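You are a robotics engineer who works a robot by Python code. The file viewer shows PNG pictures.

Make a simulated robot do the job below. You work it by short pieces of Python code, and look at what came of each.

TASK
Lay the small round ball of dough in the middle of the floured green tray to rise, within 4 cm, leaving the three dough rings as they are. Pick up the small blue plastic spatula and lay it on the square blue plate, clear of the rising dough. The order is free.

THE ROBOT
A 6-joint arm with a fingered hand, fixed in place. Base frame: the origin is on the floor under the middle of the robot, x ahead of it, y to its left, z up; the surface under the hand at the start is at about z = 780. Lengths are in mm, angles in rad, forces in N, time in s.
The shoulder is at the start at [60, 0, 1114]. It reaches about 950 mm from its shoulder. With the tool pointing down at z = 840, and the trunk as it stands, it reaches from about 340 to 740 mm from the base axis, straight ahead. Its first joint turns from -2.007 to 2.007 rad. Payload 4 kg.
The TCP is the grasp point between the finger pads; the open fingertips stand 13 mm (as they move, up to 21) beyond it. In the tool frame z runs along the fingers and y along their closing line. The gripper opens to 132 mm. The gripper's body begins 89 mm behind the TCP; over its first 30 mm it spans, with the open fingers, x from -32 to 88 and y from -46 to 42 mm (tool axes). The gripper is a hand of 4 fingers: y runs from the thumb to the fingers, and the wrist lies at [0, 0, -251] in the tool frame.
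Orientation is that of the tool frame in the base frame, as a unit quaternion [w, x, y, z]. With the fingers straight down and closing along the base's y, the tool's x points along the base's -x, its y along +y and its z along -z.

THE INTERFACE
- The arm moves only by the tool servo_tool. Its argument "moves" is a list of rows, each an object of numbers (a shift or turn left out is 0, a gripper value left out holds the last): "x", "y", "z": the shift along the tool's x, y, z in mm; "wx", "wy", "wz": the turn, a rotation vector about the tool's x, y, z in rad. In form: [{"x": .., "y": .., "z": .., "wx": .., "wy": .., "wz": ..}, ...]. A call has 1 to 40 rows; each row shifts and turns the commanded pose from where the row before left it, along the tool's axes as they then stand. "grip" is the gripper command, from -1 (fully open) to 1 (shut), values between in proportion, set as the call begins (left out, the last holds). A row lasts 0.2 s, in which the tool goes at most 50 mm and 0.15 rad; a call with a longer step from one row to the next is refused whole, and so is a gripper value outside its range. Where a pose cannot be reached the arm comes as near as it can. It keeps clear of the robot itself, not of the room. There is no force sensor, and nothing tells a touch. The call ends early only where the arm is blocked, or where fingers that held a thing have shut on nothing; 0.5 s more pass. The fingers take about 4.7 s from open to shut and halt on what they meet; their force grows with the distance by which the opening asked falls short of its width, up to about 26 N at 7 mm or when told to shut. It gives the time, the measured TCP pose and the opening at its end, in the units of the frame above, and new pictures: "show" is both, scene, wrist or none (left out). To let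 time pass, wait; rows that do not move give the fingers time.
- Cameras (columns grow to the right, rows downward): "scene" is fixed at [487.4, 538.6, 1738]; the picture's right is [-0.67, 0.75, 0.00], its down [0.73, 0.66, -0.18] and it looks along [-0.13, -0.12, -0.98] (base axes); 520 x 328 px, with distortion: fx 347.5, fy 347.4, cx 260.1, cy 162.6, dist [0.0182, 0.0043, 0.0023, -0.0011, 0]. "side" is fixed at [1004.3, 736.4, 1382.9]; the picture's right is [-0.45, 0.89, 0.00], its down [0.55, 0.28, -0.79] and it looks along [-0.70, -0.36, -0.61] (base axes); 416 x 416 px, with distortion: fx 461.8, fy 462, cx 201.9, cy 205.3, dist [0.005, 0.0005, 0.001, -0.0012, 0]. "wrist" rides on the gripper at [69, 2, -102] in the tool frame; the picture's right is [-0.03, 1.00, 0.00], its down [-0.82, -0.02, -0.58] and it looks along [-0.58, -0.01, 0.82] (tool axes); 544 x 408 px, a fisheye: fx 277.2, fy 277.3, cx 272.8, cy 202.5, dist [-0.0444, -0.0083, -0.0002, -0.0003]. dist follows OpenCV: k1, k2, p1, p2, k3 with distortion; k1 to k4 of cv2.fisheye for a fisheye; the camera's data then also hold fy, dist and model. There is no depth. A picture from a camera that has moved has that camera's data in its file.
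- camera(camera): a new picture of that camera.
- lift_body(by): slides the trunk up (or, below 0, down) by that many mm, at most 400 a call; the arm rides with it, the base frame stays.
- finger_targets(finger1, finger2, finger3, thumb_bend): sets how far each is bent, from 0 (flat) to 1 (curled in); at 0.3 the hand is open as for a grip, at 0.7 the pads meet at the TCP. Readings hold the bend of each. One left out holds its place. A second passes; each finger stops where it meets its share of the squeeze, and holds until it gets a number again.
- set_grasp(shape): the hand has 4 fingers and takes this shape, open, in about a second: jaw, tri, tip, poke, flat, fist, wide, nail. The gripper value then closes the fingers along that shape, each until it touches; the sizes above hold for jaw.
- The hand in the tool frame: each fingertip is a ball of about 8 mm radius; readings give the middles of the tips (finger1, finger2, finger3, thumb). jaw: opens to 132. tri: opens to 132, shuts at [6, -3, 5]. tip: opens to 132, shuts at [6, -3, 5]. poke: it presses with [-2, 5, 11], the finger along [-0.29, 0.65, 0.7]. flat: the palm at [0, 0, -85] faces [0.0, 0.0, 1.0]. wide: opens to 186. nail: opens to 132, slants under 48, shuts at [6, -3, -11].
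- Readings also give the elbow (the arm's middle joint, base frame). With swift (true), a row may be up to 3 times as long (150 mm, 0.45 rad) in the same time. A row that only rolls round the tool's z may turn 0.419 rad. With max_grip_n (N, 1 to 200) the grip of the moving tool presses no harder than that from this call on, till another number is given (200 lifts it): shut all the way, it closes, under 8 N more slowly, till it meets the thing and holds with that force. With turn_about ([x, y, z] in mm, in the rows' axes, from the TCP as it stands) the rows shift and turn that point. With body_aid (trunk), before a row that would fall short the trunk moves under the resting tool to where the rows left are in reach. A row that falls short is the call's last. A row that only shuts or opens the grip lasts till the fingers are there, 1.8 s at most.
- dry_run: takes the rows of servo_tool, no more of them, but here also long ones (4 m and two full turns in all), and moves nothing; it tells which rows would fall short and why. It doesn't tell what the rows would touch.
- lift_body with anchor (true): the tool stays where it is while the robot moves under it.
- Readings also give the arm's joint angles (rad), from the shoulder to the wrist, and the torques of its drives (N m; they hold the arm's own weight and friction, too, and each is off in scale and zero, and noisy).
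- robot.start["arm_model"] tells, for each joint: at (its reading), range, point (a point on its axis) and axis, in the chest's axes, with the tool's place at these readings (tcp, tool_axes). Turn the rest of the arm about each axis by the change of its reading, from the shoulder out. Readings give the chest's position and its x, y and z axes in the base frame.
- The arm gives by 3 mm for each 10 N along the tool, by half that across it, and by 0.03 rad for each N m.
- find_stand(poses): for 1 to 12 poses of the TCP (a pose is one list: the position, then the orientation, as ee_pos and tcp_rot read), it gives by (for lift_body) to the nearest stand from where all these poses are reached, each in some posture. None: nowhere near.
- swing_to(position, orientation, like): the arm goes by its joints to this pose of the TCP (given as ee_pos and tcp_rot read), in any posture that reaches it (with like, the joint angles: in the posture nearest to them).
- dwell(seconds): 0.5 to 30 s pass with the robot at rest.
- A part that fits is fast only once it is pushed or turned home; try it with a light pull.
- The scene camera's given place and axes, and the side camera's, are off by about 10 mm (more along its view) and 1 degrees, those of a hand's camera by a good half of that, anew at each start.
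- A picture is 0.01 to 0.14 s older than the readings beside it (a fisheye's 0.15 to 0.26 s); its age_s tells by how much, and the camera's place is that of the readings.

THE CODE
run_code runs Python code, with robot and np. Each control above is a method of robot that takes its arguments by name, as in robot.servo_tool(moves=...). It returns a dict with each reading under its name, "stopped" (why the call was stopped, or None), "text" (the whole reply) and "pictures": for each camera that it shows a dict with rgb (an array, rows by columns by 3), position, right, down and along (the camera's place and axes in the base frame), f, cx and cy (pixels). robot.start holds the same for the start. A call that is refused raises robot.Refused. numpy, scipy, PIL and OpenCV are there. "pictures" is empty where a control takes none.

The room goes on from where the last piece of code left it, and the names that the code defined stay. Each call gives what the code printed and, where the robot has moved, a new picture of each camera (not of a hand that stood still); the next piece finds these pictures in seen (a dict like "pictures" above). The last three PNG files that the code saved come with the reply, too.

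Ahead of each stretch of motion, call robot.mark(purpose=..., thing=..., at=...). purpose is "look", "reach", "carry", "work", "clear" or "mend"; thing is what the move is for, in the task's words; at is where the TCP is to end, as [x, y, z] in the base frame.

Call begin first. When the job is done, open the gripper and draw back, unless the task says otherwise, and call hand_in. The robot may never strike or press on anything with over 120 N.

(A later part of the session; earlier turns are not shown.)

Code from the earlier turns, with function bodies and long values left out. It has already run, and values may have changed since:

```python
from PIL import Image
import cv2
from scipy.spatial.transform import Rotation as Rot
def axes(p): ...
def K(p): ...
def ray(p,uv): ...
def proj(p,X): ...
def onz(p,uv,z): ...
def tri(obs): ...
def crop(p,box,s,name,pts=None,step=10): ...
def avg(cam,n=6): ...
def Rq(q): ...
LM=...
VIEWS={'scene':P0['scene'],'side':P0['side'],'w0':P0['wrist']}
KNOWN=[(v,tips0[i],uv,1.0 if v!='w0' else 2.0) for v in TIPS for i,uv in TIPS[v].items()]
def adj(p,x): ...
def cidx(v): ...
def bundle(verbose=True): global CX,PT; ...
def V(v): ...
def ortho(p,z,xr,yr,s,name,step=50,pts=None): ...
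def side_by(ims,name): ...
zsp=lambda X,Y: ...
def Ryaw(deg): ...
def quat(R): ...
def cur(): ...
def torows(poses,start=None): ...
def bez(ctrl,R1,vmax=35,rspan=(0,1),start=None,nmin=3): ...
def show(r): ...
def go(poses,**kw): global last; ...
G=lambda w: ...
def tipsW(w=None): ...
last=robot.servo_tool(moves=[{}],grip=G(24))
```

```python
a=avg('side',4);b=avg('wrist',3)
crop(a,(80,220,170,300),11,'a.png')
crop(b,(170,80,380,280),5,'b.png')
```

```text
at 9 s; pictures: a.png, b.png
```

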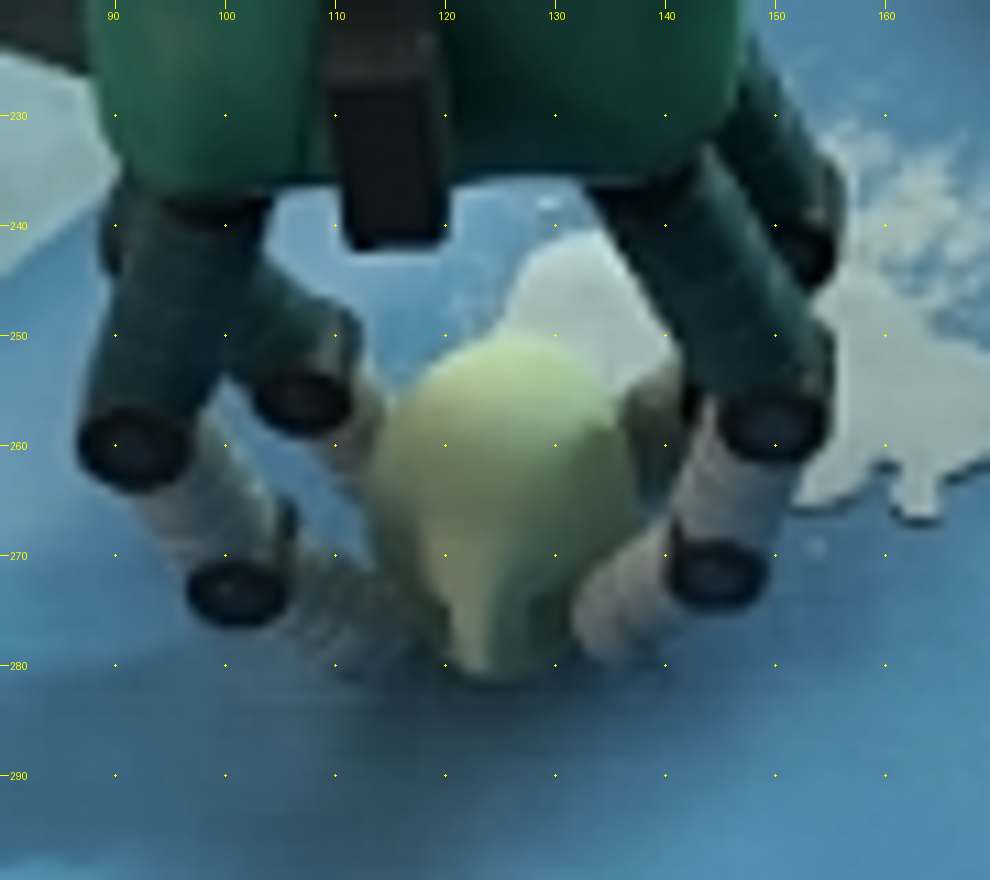

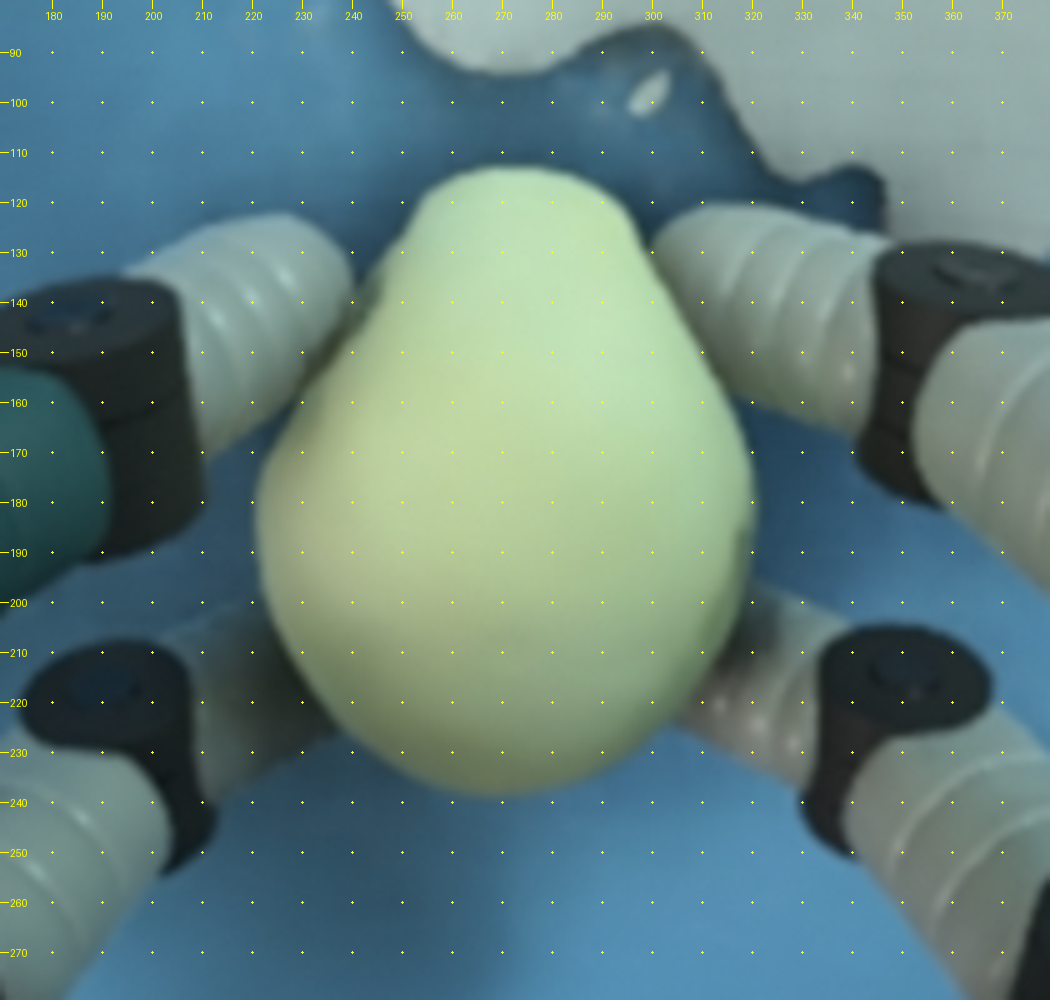

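```python
robot.mark(purpose='carry',thing='small round ball of dough',at=[265,567,804])
p,R=cur()
go(bez([p+[0,0,30]],R,vmax=10),grip=G(20))
a=avg('side',3);b=avg('wrist',2)
crop(a,(80,200,170,300),10,'a.png')
crop(b,(170,80,380,280),4,'b.png')
```

```text
{'stopped': None, 'time_s': 10.9, 'ee_pos': [559.5, 378.8, 832.9], 'tcp_rot': [0.001, -0.259, 0.966, 0.002], 'grip_width': 18.7, 'fingertips': [[18.3, 16.3, 4.8], [-18.5, 14.1, 4.3], [-18.4, -15.3, 3.8], [18.7, -15.3, 5.1]], 'joint angles': [-0.648, 1.134, 0.0, 1.121, 0.003, 0.881, -1.449], 'joint torques': [0.26, -21.14, 0.56, -5.12, -0.08, 0.1, -0.07]}
at 11 s; pictures: scene, wrist, side, a.png, b.png
```

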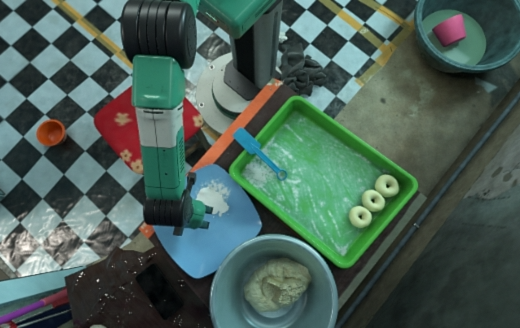

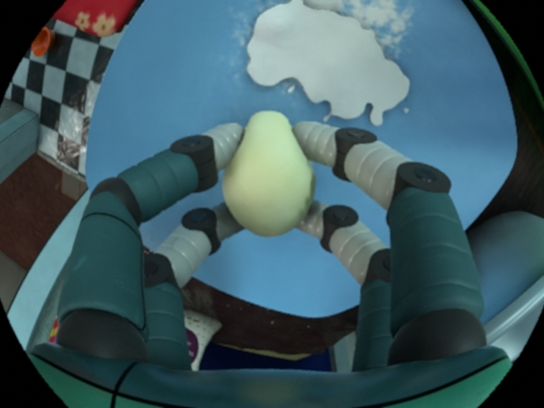

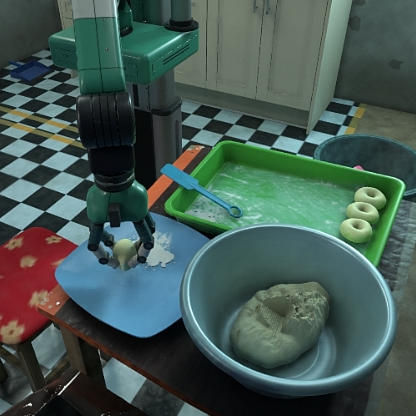

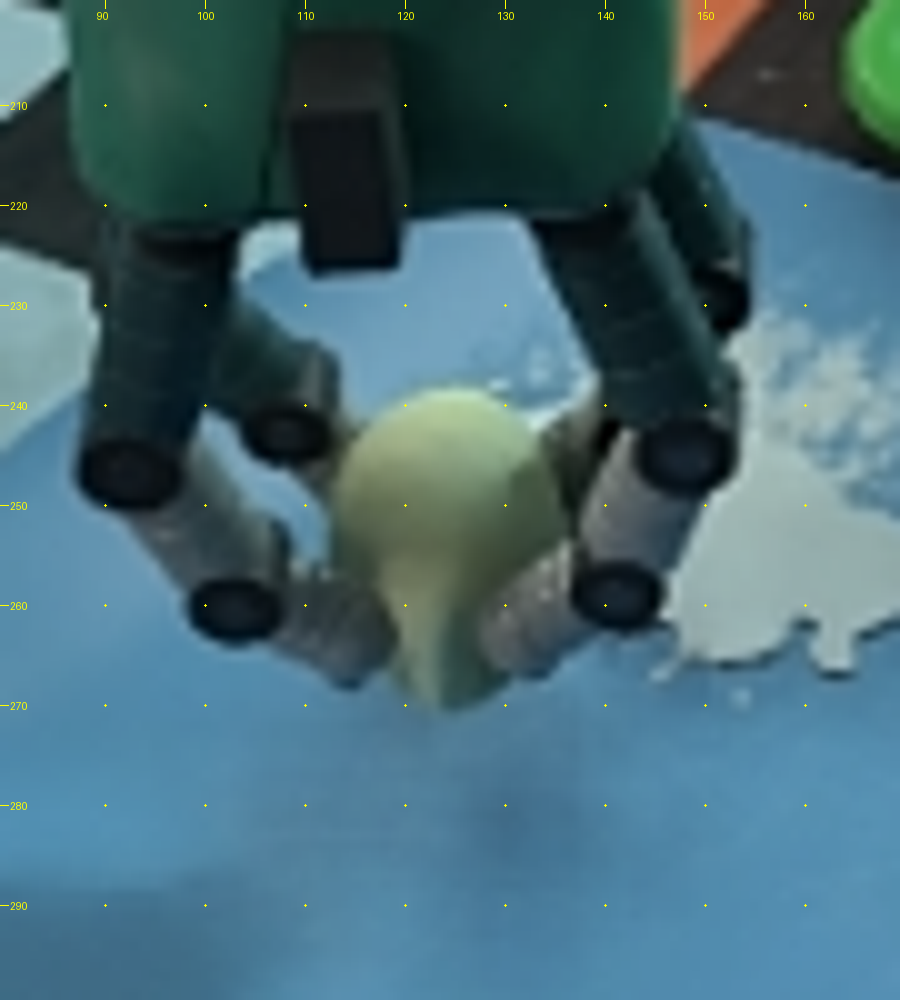

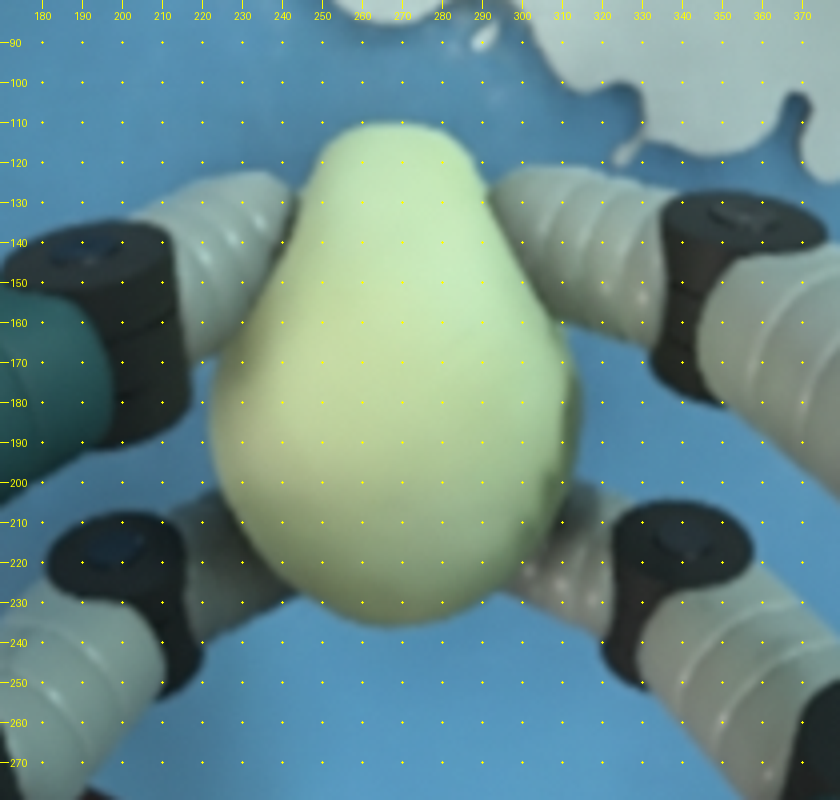

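```python
im=np.array(ortho(V('scene'),823,(80,450),(330,800),2,None,1000)).astype(int)
m=((im[...,1]>im[...,0]+35)&(im[...,1]>im[...,2]+35)).astype(np.uint8)
m=cv2.morphologyEx(m,cv2.MORPH_OPEN,np.ones((5,5)))
n,lab,st,_=cv2.connectedComponentsWithStats(m);k=1+np.argmax(st[1:,4])
r=cv2.minAreaRect(np.argwhere(lab==k).astype(np.float32)/2+np.float32([80,330]));print(r)
TC=np.array(r[0])
path=bez([[545,380,915],[TC[0]+15,TC[1]-40,940],[TC[0],TC[1],830]],Ryaw(75),vmax=32)
for q,Q in path: print(q.round(0),round(np.hypot(q[0]-573,q[1]-658)-145))
```

```text
((260.3460388183594, 570.65869140625), (316.1512451171875, 426.4667663574219), 1.4320963621139526)
[559. 379. 836.] 134
[556. 380. 844.] 134
[549. 383. 855.] 131
[537. 389. 866.] 127
[521. 397. 877.] 121
[501. 408. 886.] 115
[478. 420. 893.] 111
[454. 434. 899.] 108
[428. 449. 902.] 109
[402. 465. 904.] 113
[376. 481. 903.] 120
[351. 497. 900.] 129
[328. 513. 894.] 140
[307. 527. 886.] 152
[289. 541. 876.] 162
[276. 552. 864.] 170
[267. 561. 851.] 176
[263. 566. 840.] 179
[261. 570. 833.] 179
[260. 571. 830.] 180
at 11 s; pictures: none, as the robot has not moved
```

```python
side_by([ortho(V('scene'),823,(80,450),(330,800),2,None,50,[TC]),Image.fromarray(((lab==k)*255).astype(np.uint8)).convert('RGB')],'a.png')
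```

```text
at 11 s; pictures: a.png
```

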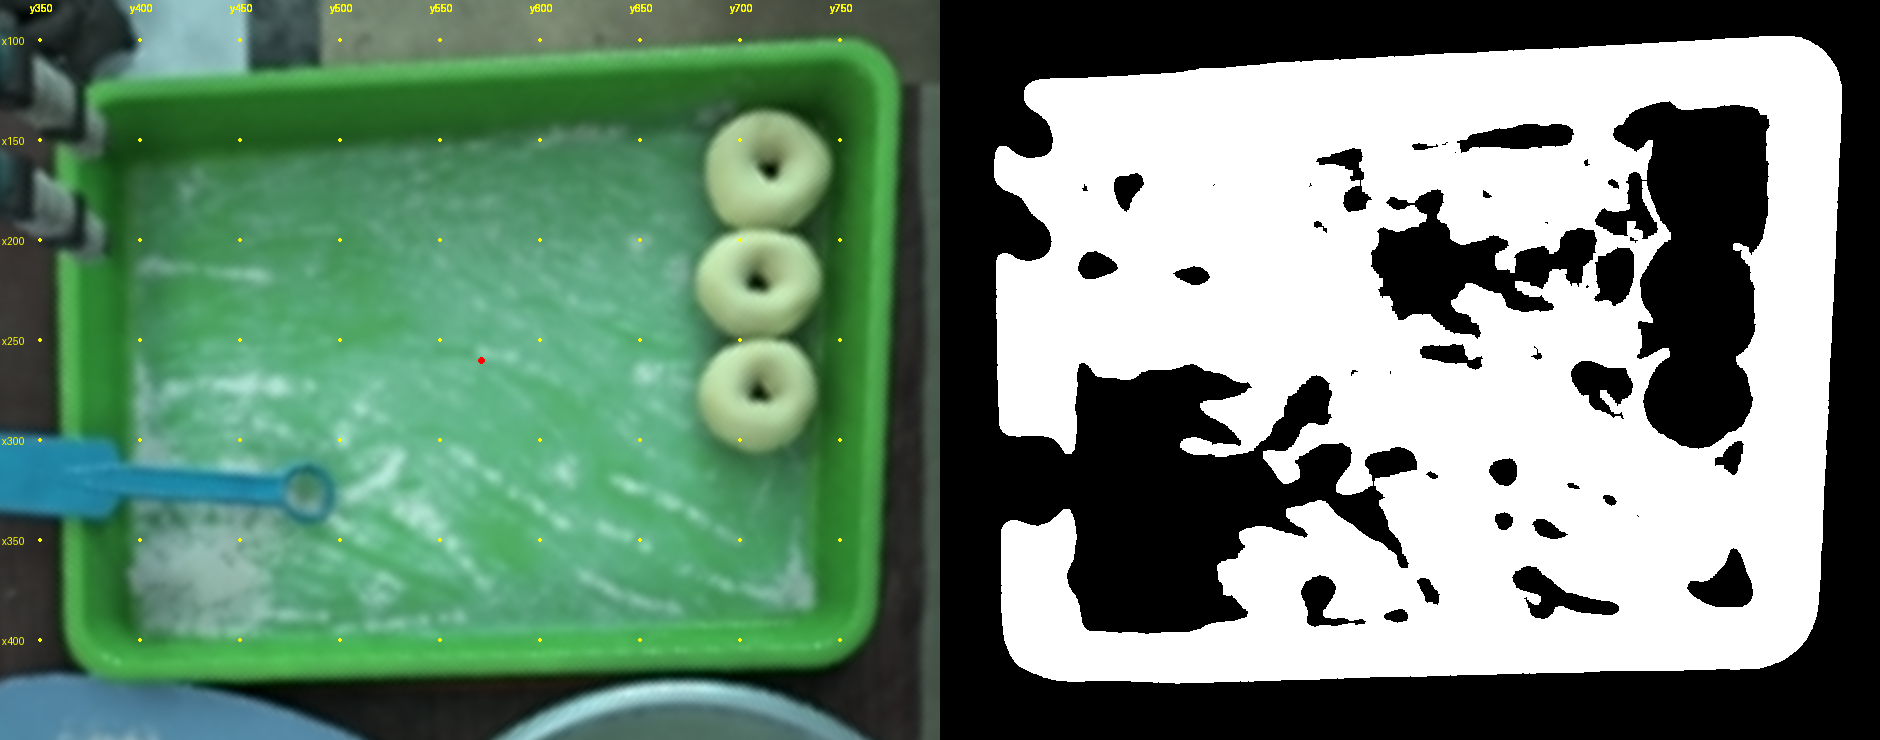

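```python
TC=np.array([263.,568.])
robot.mark(purpose='carry',thing='small round ball of dough',at=[263,568,803])
path=bez([[545,380,915],[TC[0]+30,TC[1]-60,930],[TC[0],TC[1],900],[TC[0],TC[1],803]],Ryaw(75),vmax=30)
go(path)
a=avg('side',3);b=avg('wrist',4)
crop(a,(230,160,340,240),10,'a.png')
```

```text
{'stopped': None, 'time_s': 15.7, 'ee_pos': [262.1, 566.3, 804.7], 'tcp_rot': [0.002, -0.607, 0.795, 0.0], 'grip_width': 16.8, 'fingertips': [[17.2, 17.2, 6.8], [-18.2, 14.7, 5.0], [-17.5, -16.3, 5.3], [18.7, -15.3, 5.1]], 'joint angles': [-1.229, 1.127, 0.0, 1.257, -0.003, 0.756, -1.644], 'joint torques': [0.18, -19.77, 0.21, -3.83, -0.1, -0.07, -0.12]}
at 16 s; pictures: scene, wrist, side, a.png
```

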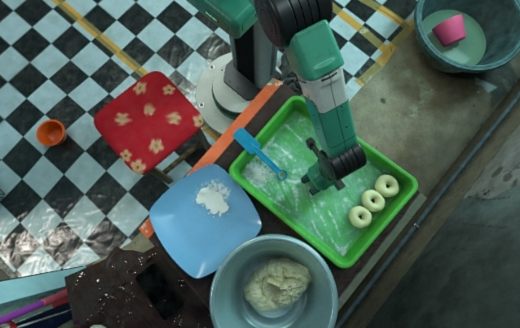

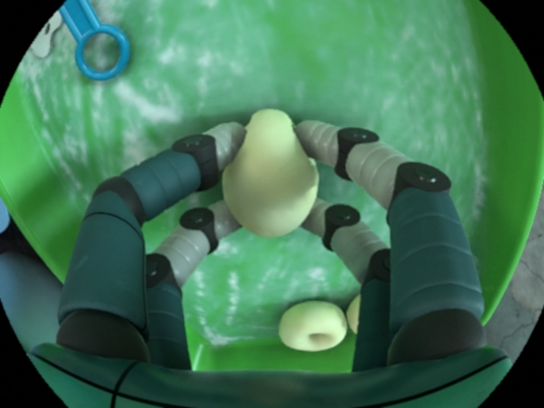

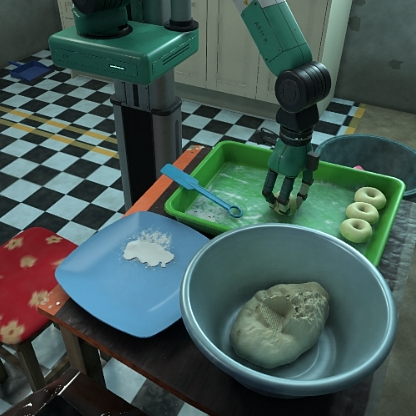

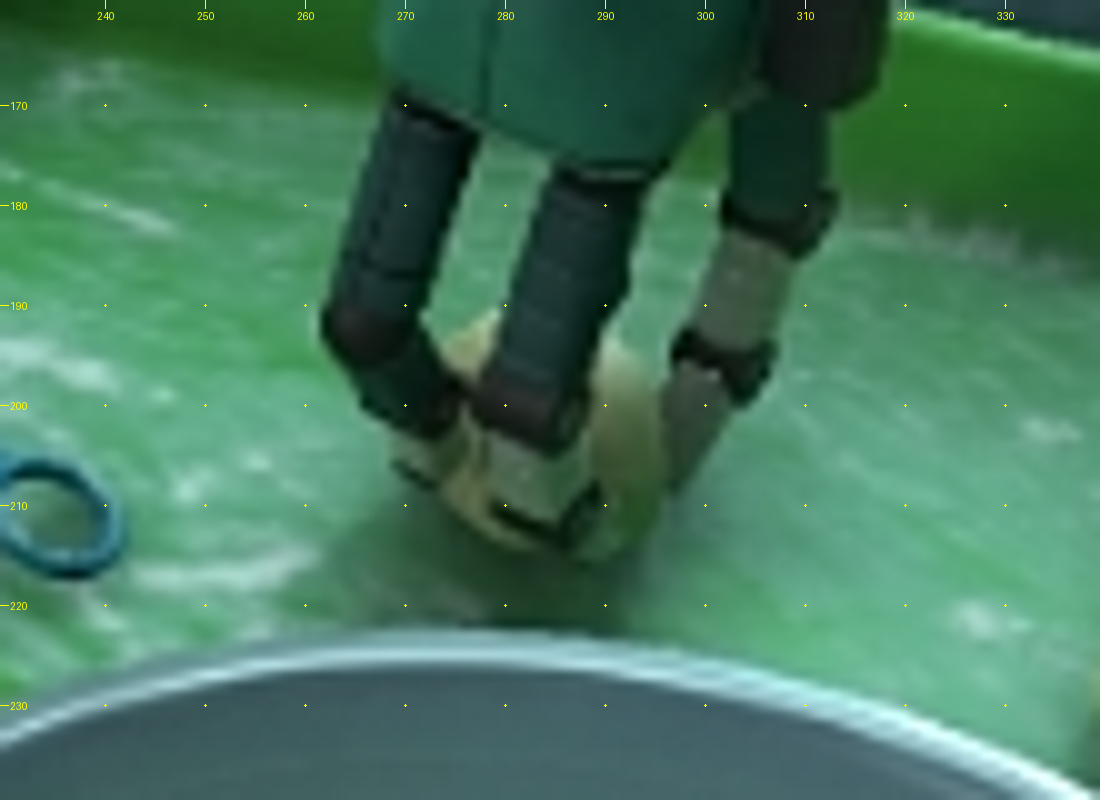

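```python
VIEWS['w2']=b
p,R=cur()
go([(p+[0,0,-3],R)])
robot.mark(purpose='clear',thing='small round ball of dough',at=[263,567,802])
last=robot.servo_tool(moves=[{}],grip=G(58));show(last)
```

```text
{'stopped': None, 'time_s': 16.4, 'ee_pos': [262.8, 566.3, 801.5], 'tcp_rot': [0.002, -0.607, 0.795, 0.0], 'grip_width': 16.8, 'fingertips': [[17.7, 17.2, 5.3], [-18.2, 14.7, 5.0], [-17.5, -16.3, 5.3], [18.7, -15.3, 5.1]], 'joint angles': [-1.229, 1.131, 0.0, 1.257, -0.003, 0.75, -1.646], 'joint torques': [0.15, -18.37, -0.22, -4.2, -0.12, 0.07, -0.07]}
{'stopped': None, 'time_s': 17.3, 'ee_pos': [262.7, 567.5, 799.2], 'tcp_rot': [0.002, -0.607, 0.795, 0.0], 'grip_width': 57.7, 'fingertips': [[18.3, 37.5, 6.4], [-17.9, 35.6, 5.3], [-17.7, -35.5, 4.6], [19.0, -36.8, 5.4]], 'joint angles': [-1.229, 1.134, 0.0, 1.255, -0.003, 0.749, -1.644], 'joint torques': [-0.35, -21.74, 0.24, -4.21, -0.12, 0.09, -0.07]}
at 17 s; pictures: scene, wrist, side
```

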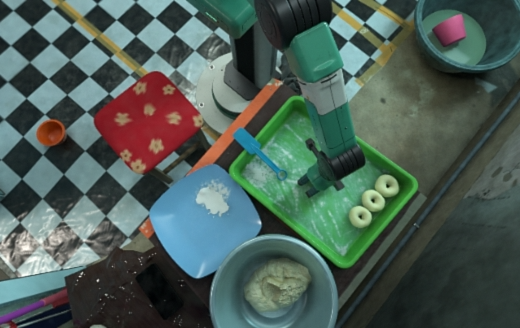

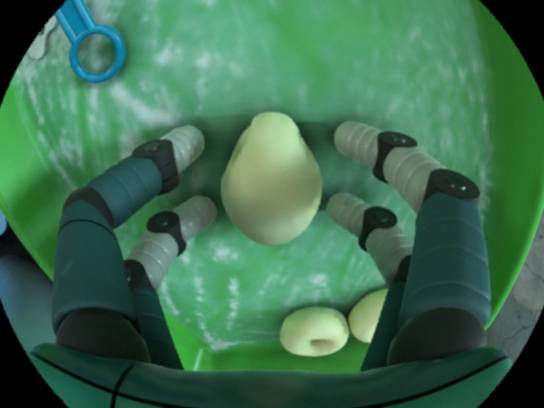

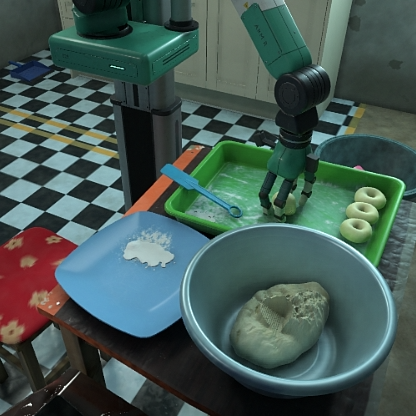

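```python
p,R=cur()
robot.mark(purpose='clear',thing='small round ball of dough',at=[265,562,862])
go(bez([[263,567,850],[265,562,862]],R,vmax=25))
Rsp=Rot.from_euler('x',-19.2,degrees=True).as_matrix()@Ryaw(90)
nsp=-Rsp[:,2];H=np.array([319.3,416,811.0])
robot.mark(purpose='reach',thing='small blue plastic spatula',at=(H+4*nsp).round().tolist())
go(bez([[285,510,895],H+95*nsp,H+45*nsp],Rsp,vmax=32),grip=G(42))
```

```text
{'stopped': None, 'time_s': 18.6, 'ee_pos': [264.9, 560.9, 864.9], 'tcp_rot': [0.002, -0.607, 0.795, 0.0], 'grip_width': 57.6, 'fingertips': [[18.3, 37.5, 6.4], [-18.5, 36.7, 5.0], [-18.0, -37.6, 4.7], [19.0, -36.8, 5.4]], 'joint angles': [-1.222, 1.009, 0.0, 1.297, -0.003, 0.833, -1.651], 'joint torques': [0.51, -20.34, 0.26, -4.97, -0.06, 0.12, -0.2]}
{'stopped': None, 'time_s': 20.6, 'ee_pos': [320.8, 432.2, 849.4], 'tcp_rot': [0.118, 0.699, -0.695, 0.119], 'grip_width': 43.3, 'fingertips': [[18.1, 28.6, 5.7], [-18.1, 28.7, 5.0], [-18.4, -29.0, 4.6], [17.7, -28.6, 4.7]], 'joint angles': [-1.103, 1.014, 0.0, 1.403, -0.176, 1.031, -1.929], 'joint torques': [0.0, -20.56, 0.18, -3.86, -0.34, 0.28, -0.01]}
at 21 s; pictures: scene, wrist, side
```

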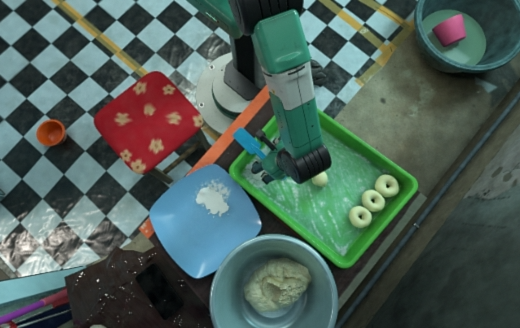

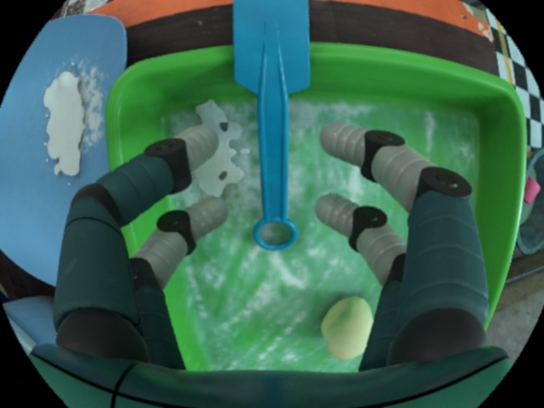

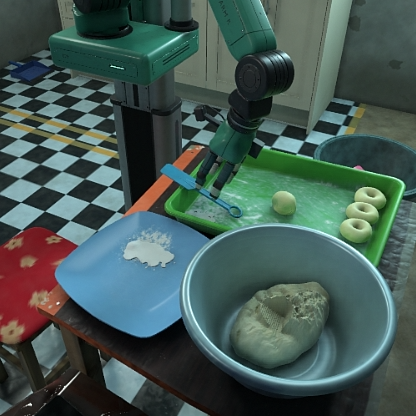

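```python
VIEWS['w3']=avg('wrist');VIEWS['side3']=avg('side')
last=robot.camera(camera='side') if False else last
t3=tipsW()
pts=np.array([PT[n] for n in ['ring','shA','shB','t3']]+list(t3))
print(proj(V('w3'),pts),proj(V('side3'),pts),proj(V('w2'),pts[[0,3]]))
crop(V('w3'),(170,10,380,270),5,'a.png',proj(V('w3'),pts))
crop(V('side3'),(155,140,305,230),9,'b.png',proj(V('side3'),pts))
crop(V('w2'),(40,0,200,130),6,'c.png',proj(V('w2'),pts[[0,3]]))
```

```text
[[273.888 232.796]
 [308.902  84.524]
 [232.984  81.177]
 [312.073 250.179]
 [336.17  137.541]
 [329.617 205.555]
 [210.605 207.705]
 [199.541 140.847]] [[235.078 211.122]
 [197.907 180.294]
 [188.023 189.303]
 [248.099 208.59 ]
 [211.661 170.421]
 [226.55  179.487]
 [214.242 195.185]
 [198.725 185.63 ]] [[104.391  51.956]
 [168.781  54.128]]
at 21 s; pictures: a.png, b.png, c.png
```

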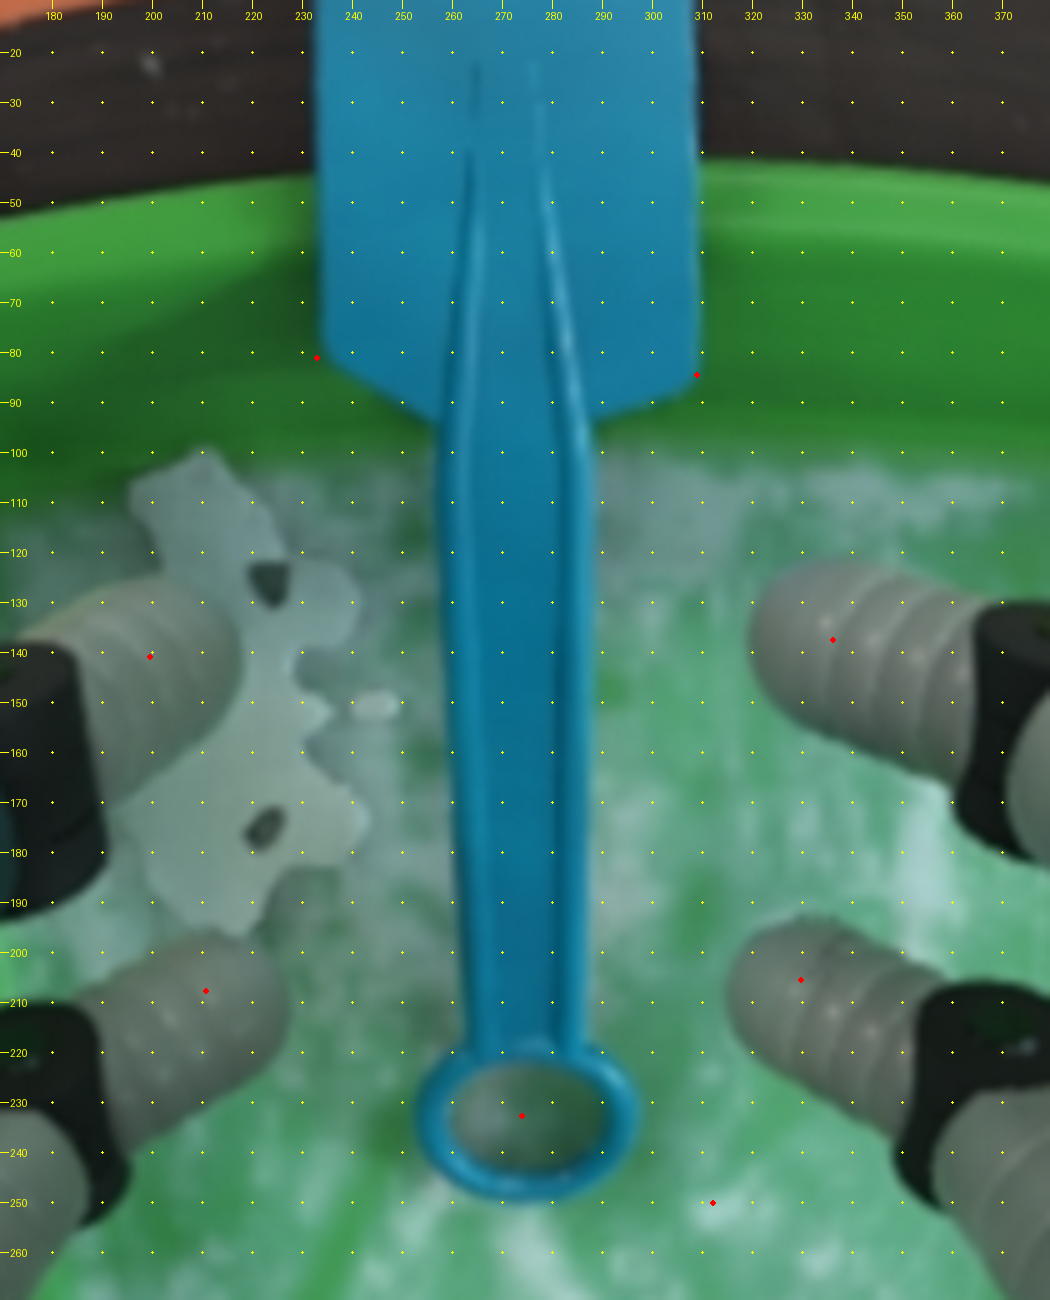

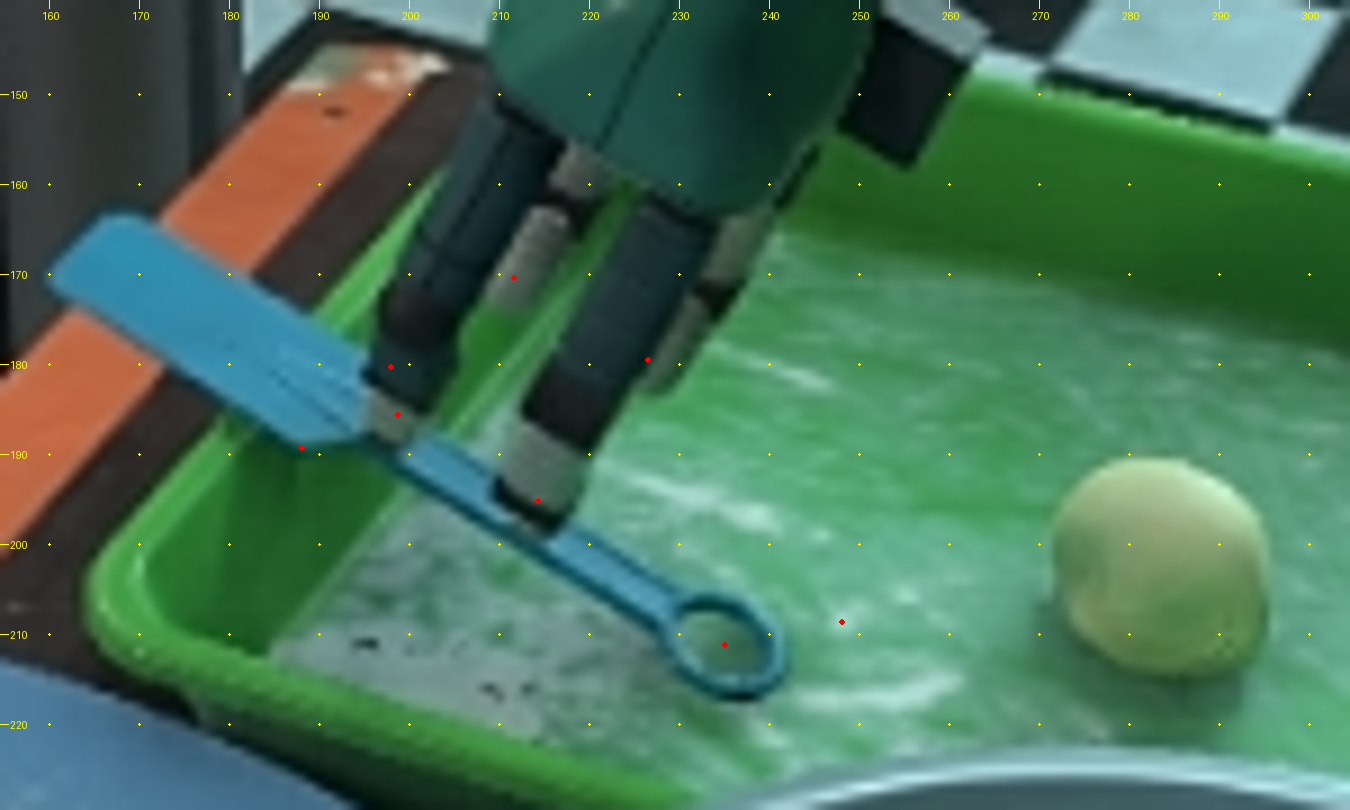

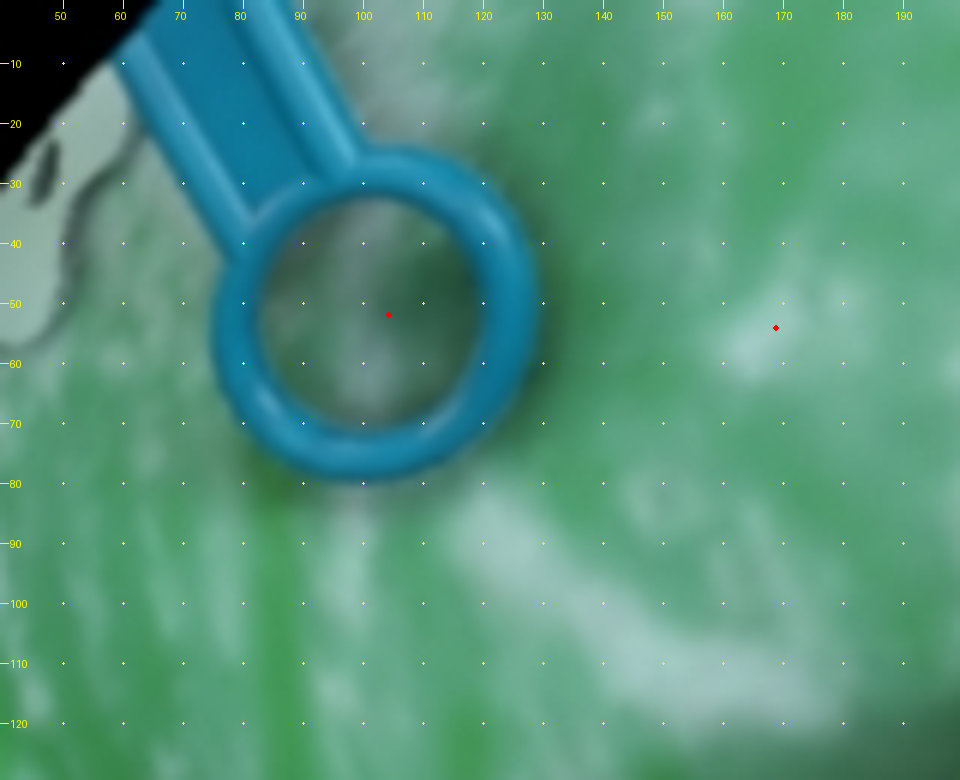

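```python
LM['ring']['w3']=(275,233);LM['ring']['w2']=(101.7,51.6);LM['shA']['w3']=(309,86.5);LM['shB']['w3']=(234,81);LM['t3']['w3']=(312,251.5);LM['spot']['w3']=(199.8,22.5)
LM['h1']={'side':(195.2,211.1),'w3':(223.7,126)};LM['h2']={'side':(209.1,216.3),'w3':(222.5,175.3)}
for i,uv in enumerate([(336,138),(329.5,207),(213,210),(201,141.5)]): KNOWN.append(('w3',t3[i],uv,1.5))
bundle(False)
for n in ['ring','shA','shB','tipmid','t3','h1','h2','fl2','fl3','fl4']:print(n,PT[n])
sm=(PT['shA']+PT['shB'])/2;d=(PT['ring']-sm);H=sm+d*(416-sm[1])/d[1];print(H,np.degrees(np.arctan2(-d[2],d[1])))
tgt=H+4*nsp
assert np.linalg.norm(H-[319.3,416,811])<3
p,R=cur()
go(bez([tgt],Rsp,vmax=14,start=(p+[0,0,1],Rsp)),grip=G(30))
p,R=cur();print('handle in tool',R.T@(H-p))
```

```text
ring [319.159 480.664 790.51 ]
shA [299.326 386.596 821.926]
shB [338.609 383.247 824.163]
tipmid [318.609 314.603 846.842]
t3 [291.399 499.584 782.033]
h1 [351.834 406.785 784.722]
h2 [354.022 440.239 785.245]
fl2 [529.295 414.525 783.09 ]
fl3 [485.588 333.915 788.095]
fl4 [497.73  438.366 782.706]
[319.03  416.    812.483] 18.76819165050229
{'stopped': None, 'time_s': 21.8, 'ee_pos': [317.9, 416.2, 818.9], 'tcp_rot': [-0.118, -0.696, 0.699, -0.119], 'grip_width': 30.1, 'fingertips': [[17.5, 23.0, 4.6], [-18.3, 23.2, 4.8], [-18.4, -22.7, 5.8], [18.3, -21.7, 5.2]], 'joint angles': [-1.093, 1.045, 0.0, 1.468, -0.19, 0.937, -1.908], 'joint torques': [0.27, -19.45, 0.05, -3.17, -0.21, 0.33, -0.07]}
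handle in tool [-1.935 -1.117  6.123]
at 22 s; pictures: scene, wrist, side
```

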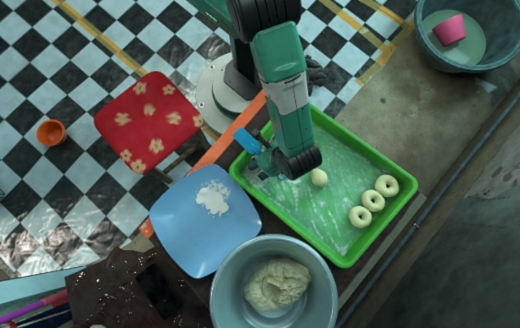

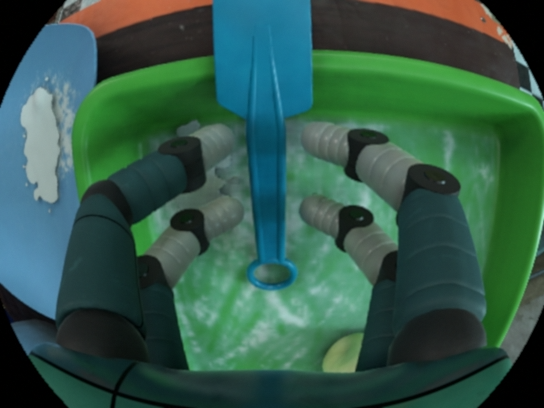

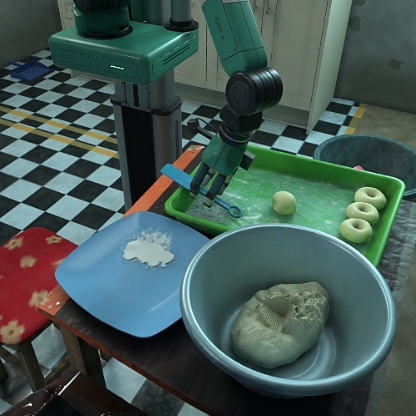

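```python
last=robot.servo_tool(moves=[{'z':1.6,'y':-0.6},{},{},{},{},{}],grip=1,max_grip_n=8);show(last)
b=avg('wrist',2);crop(b,(170,0,380,310),4,'a.png')
```

```text
{'stopped': None, 'time_s': 23.2, 'ee_pos': [321.3, 414.8, 816.2], 'tcp_rot': [-0.118, -0.696, 0.699, -0.119], 'grip_width': 12.8, 'fingertips': [[17.8, 13.6, 5.2], [-17.5, 14.6, 4.8], [-18.1, -13.9, 4.6], [18.4, -13.9, 5.3]], 'joint angles': [-1.089, 1.047, 0.0, 1.471, -0.192, 0.93, -1.909], 'joint torques': [-0.24, -19.74, -0.14, -3.65, -0.19, 0.45, -0.03]}
at 23 s; pictures: scene, wrist, side, a.png
```

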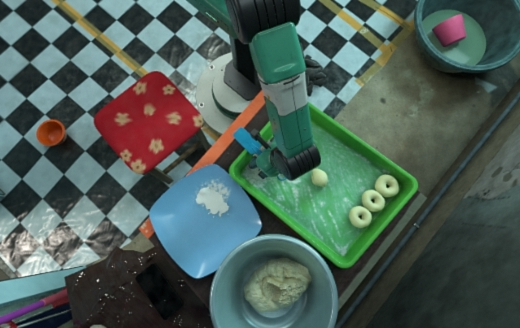

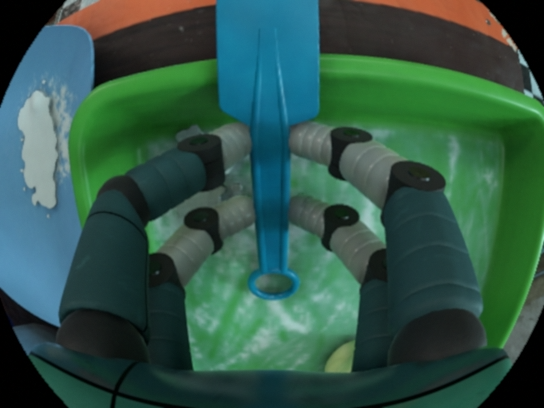

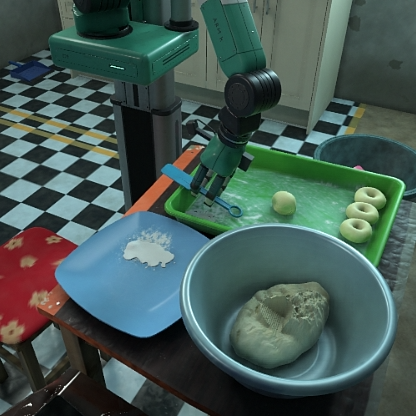

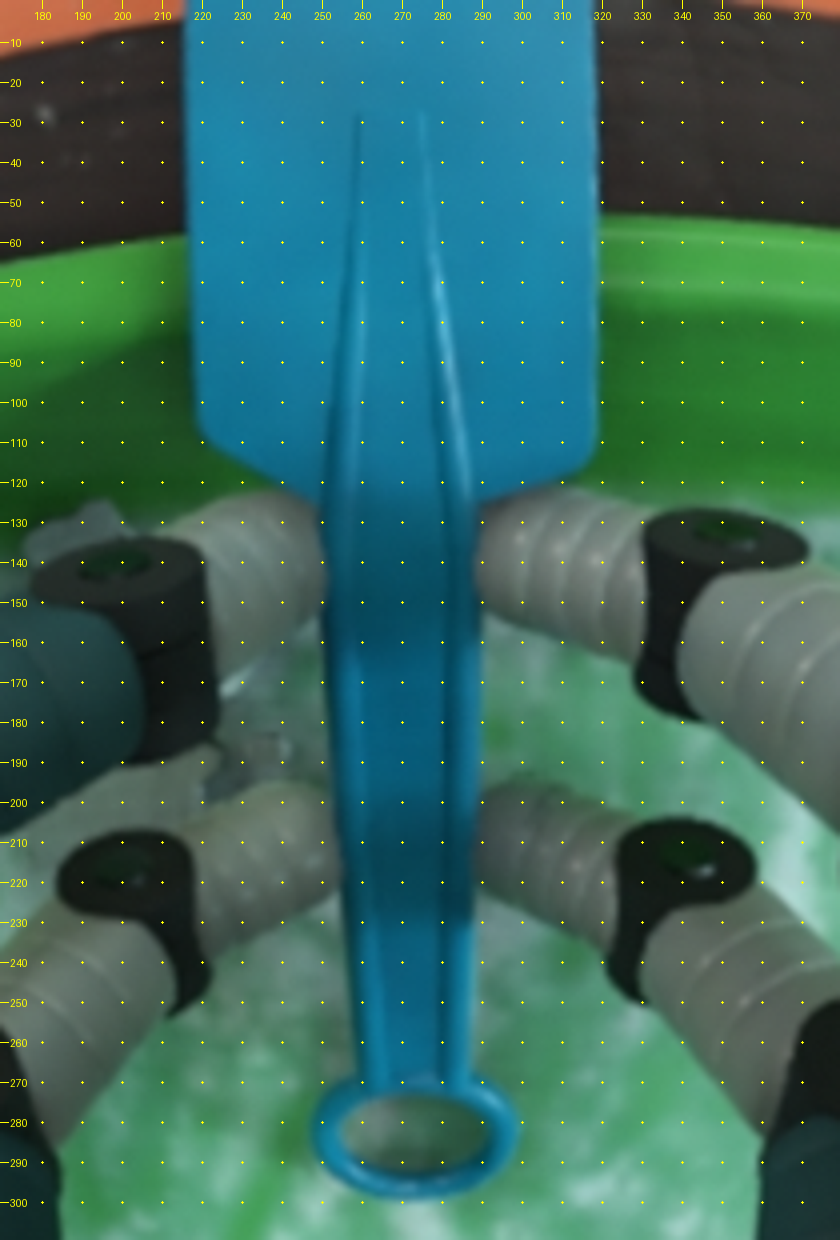

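```python
side_by([ortho(V(v),896,(390,740),(440,840),1.5,None) for v in ['scene','side','w0']],'a.png')
sc=adj(avg('scene',4),CX[0]);sd=adj(avg('side',4),CX[1])
Rp=Ryaw(79);TP=np.array([565,412,799.])
outl=np.array([[106,19,3],[106,-19,3],[32,19,3],[32,-19,3],[-69,0,3],[-84,0,3],[0,0,3]],float)
side_by([ortho(v,806,(390,700),(250,560),2.5,None,50,TP+outl@Rp.T) for v in [sc,sd]],'b.png')
p,R=cur()
path=bez([[321,417,900],[340,412,915],[560,408,905],[565,412,825]],Rp,vmax=28,rspan=(0.1,0.9),start=(np.array([320,415,816.5]),Rsp))
for q,Q in path:
    o=q+outl@Q.T;print(q.round(0),o[:,2].min().round(0),round(np.hypot(o[:,0]-573,o[:,1]-658).min()-145))
```

```text
[320. 415. 819.] 789.0 157
[320. 415. 828.] 797.0 156
[321. 415. 841.] 810.0 156
[325. 415. 857.] 827.0 152
[335. 415. 875.] 847.0 142
[354. 414. 888.] 863.0 126
[377. 413. 895.] 872.0 107
[404. 412. 897.] 877.0 86
[431. 412. 896.] 879.0 67
[457. 411. 893.] 879.0 51
[483. 411. 887.] 876.0 38
[507. 411. 880.] 871.0 28
[528. 411. 870.] 864.0 23
[545. 411. 859.] 855.0 20
[557. 411. 847.] 844.0 20
[563. 411. 836.] 833.0 19
[565. 412. 828.] 825.0 19
[565. 412. 825.] 822.0 19
at 23 s; pictures: a.png, b.png
```

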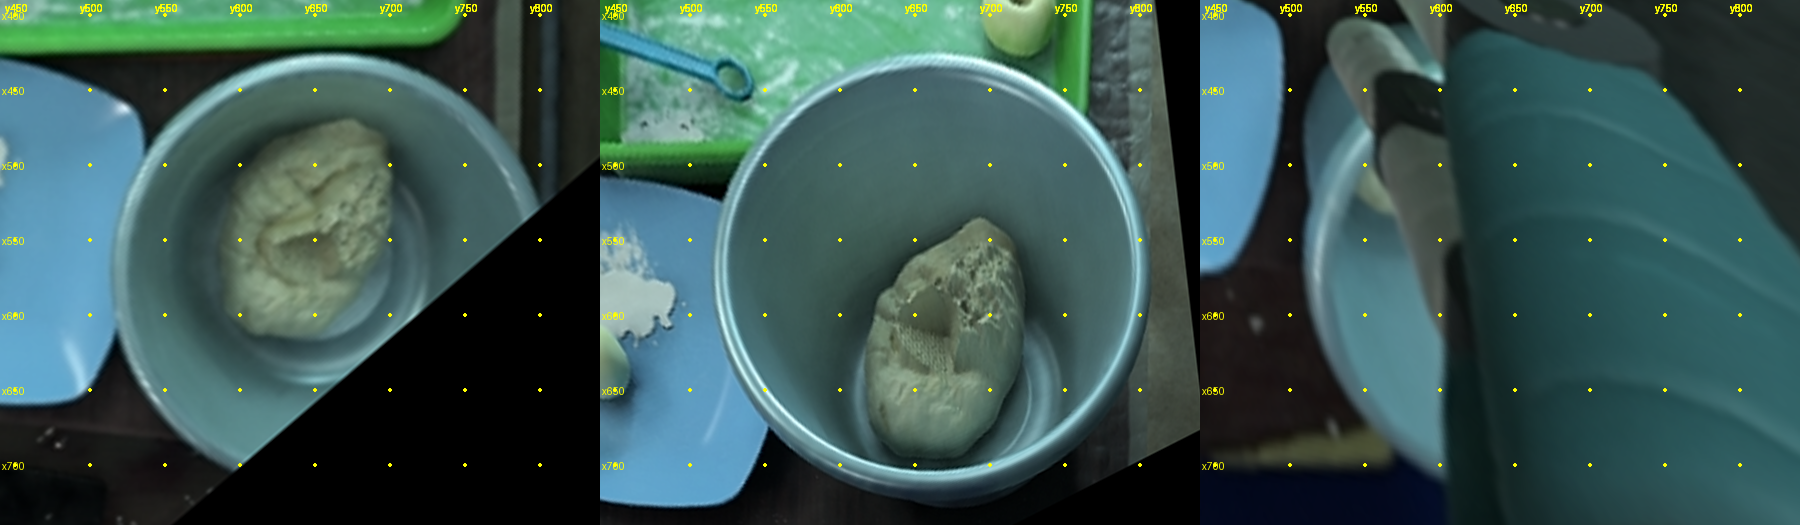

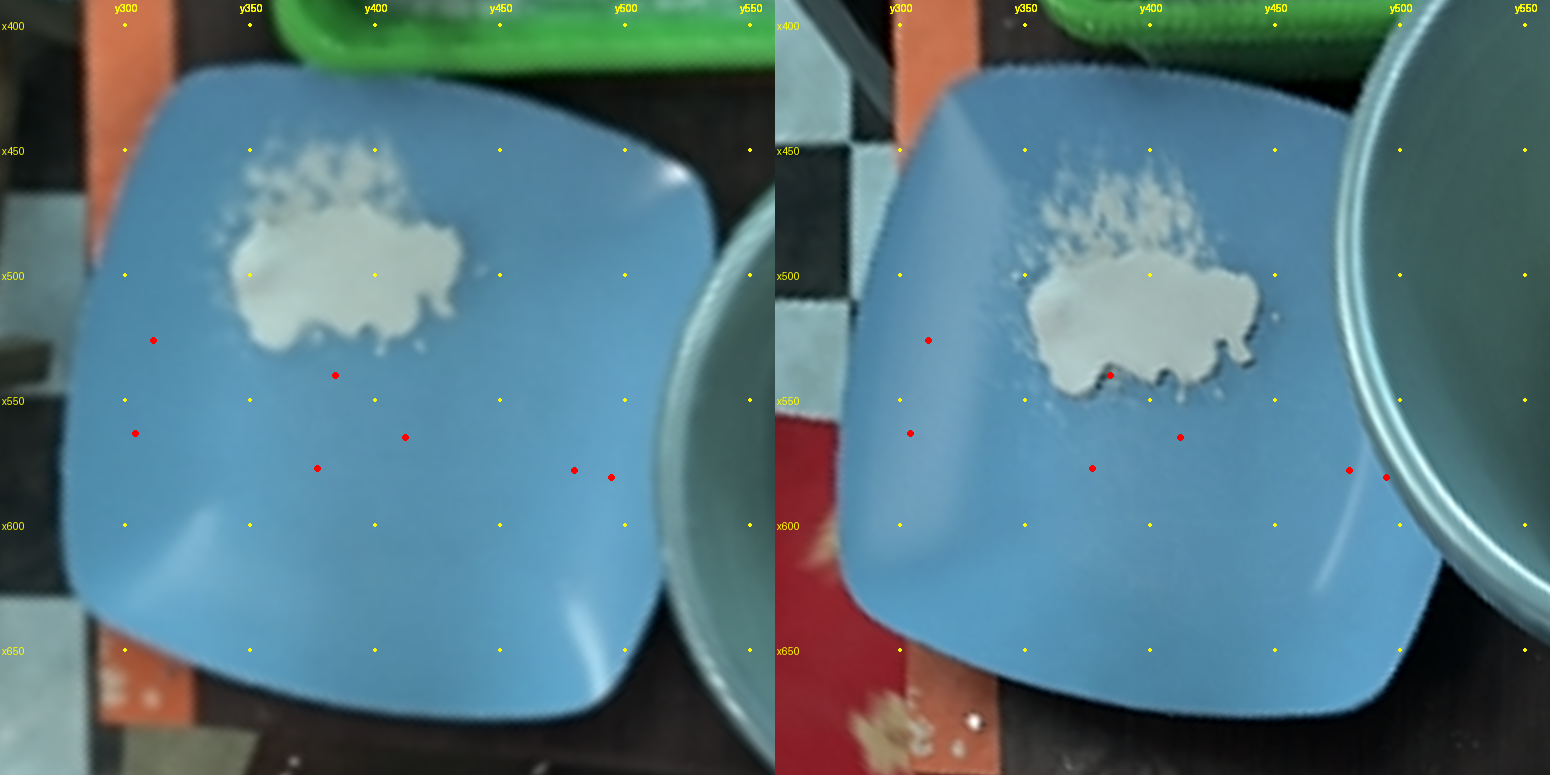

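```python
robot.mark(purpose='carry',thing='small blue plastic spatula',at=[565,413,799])
st=(np.array([320,415,816.5]),Rsp)
path=bez([[321,417,900],[340,402,915],[560,398,900],[565,413,822]],Rp,vmax=28,rspan=(0.1,0.9),start=st)
last=robot.servo_tool(moves=torows(path,st));show(last)
VIEWS['w4']=avg('wrist',3);VIEWS['side4']=avg('side',4)
p,R=cur()
crop(V('side4'),(50,200,210,320),8,'a.png',proj(V('side4'),p+outl@R.T))
```

```text
{'stopped': None, 'time_s': 27.2, 'ee_pos': [563.9, 412.4, 821.6], 'tcp_rot': [0.001, -0.636, 0.772, -0.001], 'grip_width': 12.8, 'fingertips': [[17.8, 13.6, 5.2], [-17.5, 14.6, 4.8], [-18.1, -13.9, 4.6], [18.4, -13.9, 5.3]], 'joint angles': [-0.689, 1.23, 0.0, 0.929, -0.003, 0.981, -2.258], 'joint torques': [-0.1, -22.55, 0.11, -5.36, -0.09, 0.03, -0.06]}
at 27 s; pictures: scene, wrist, side, a.png
```

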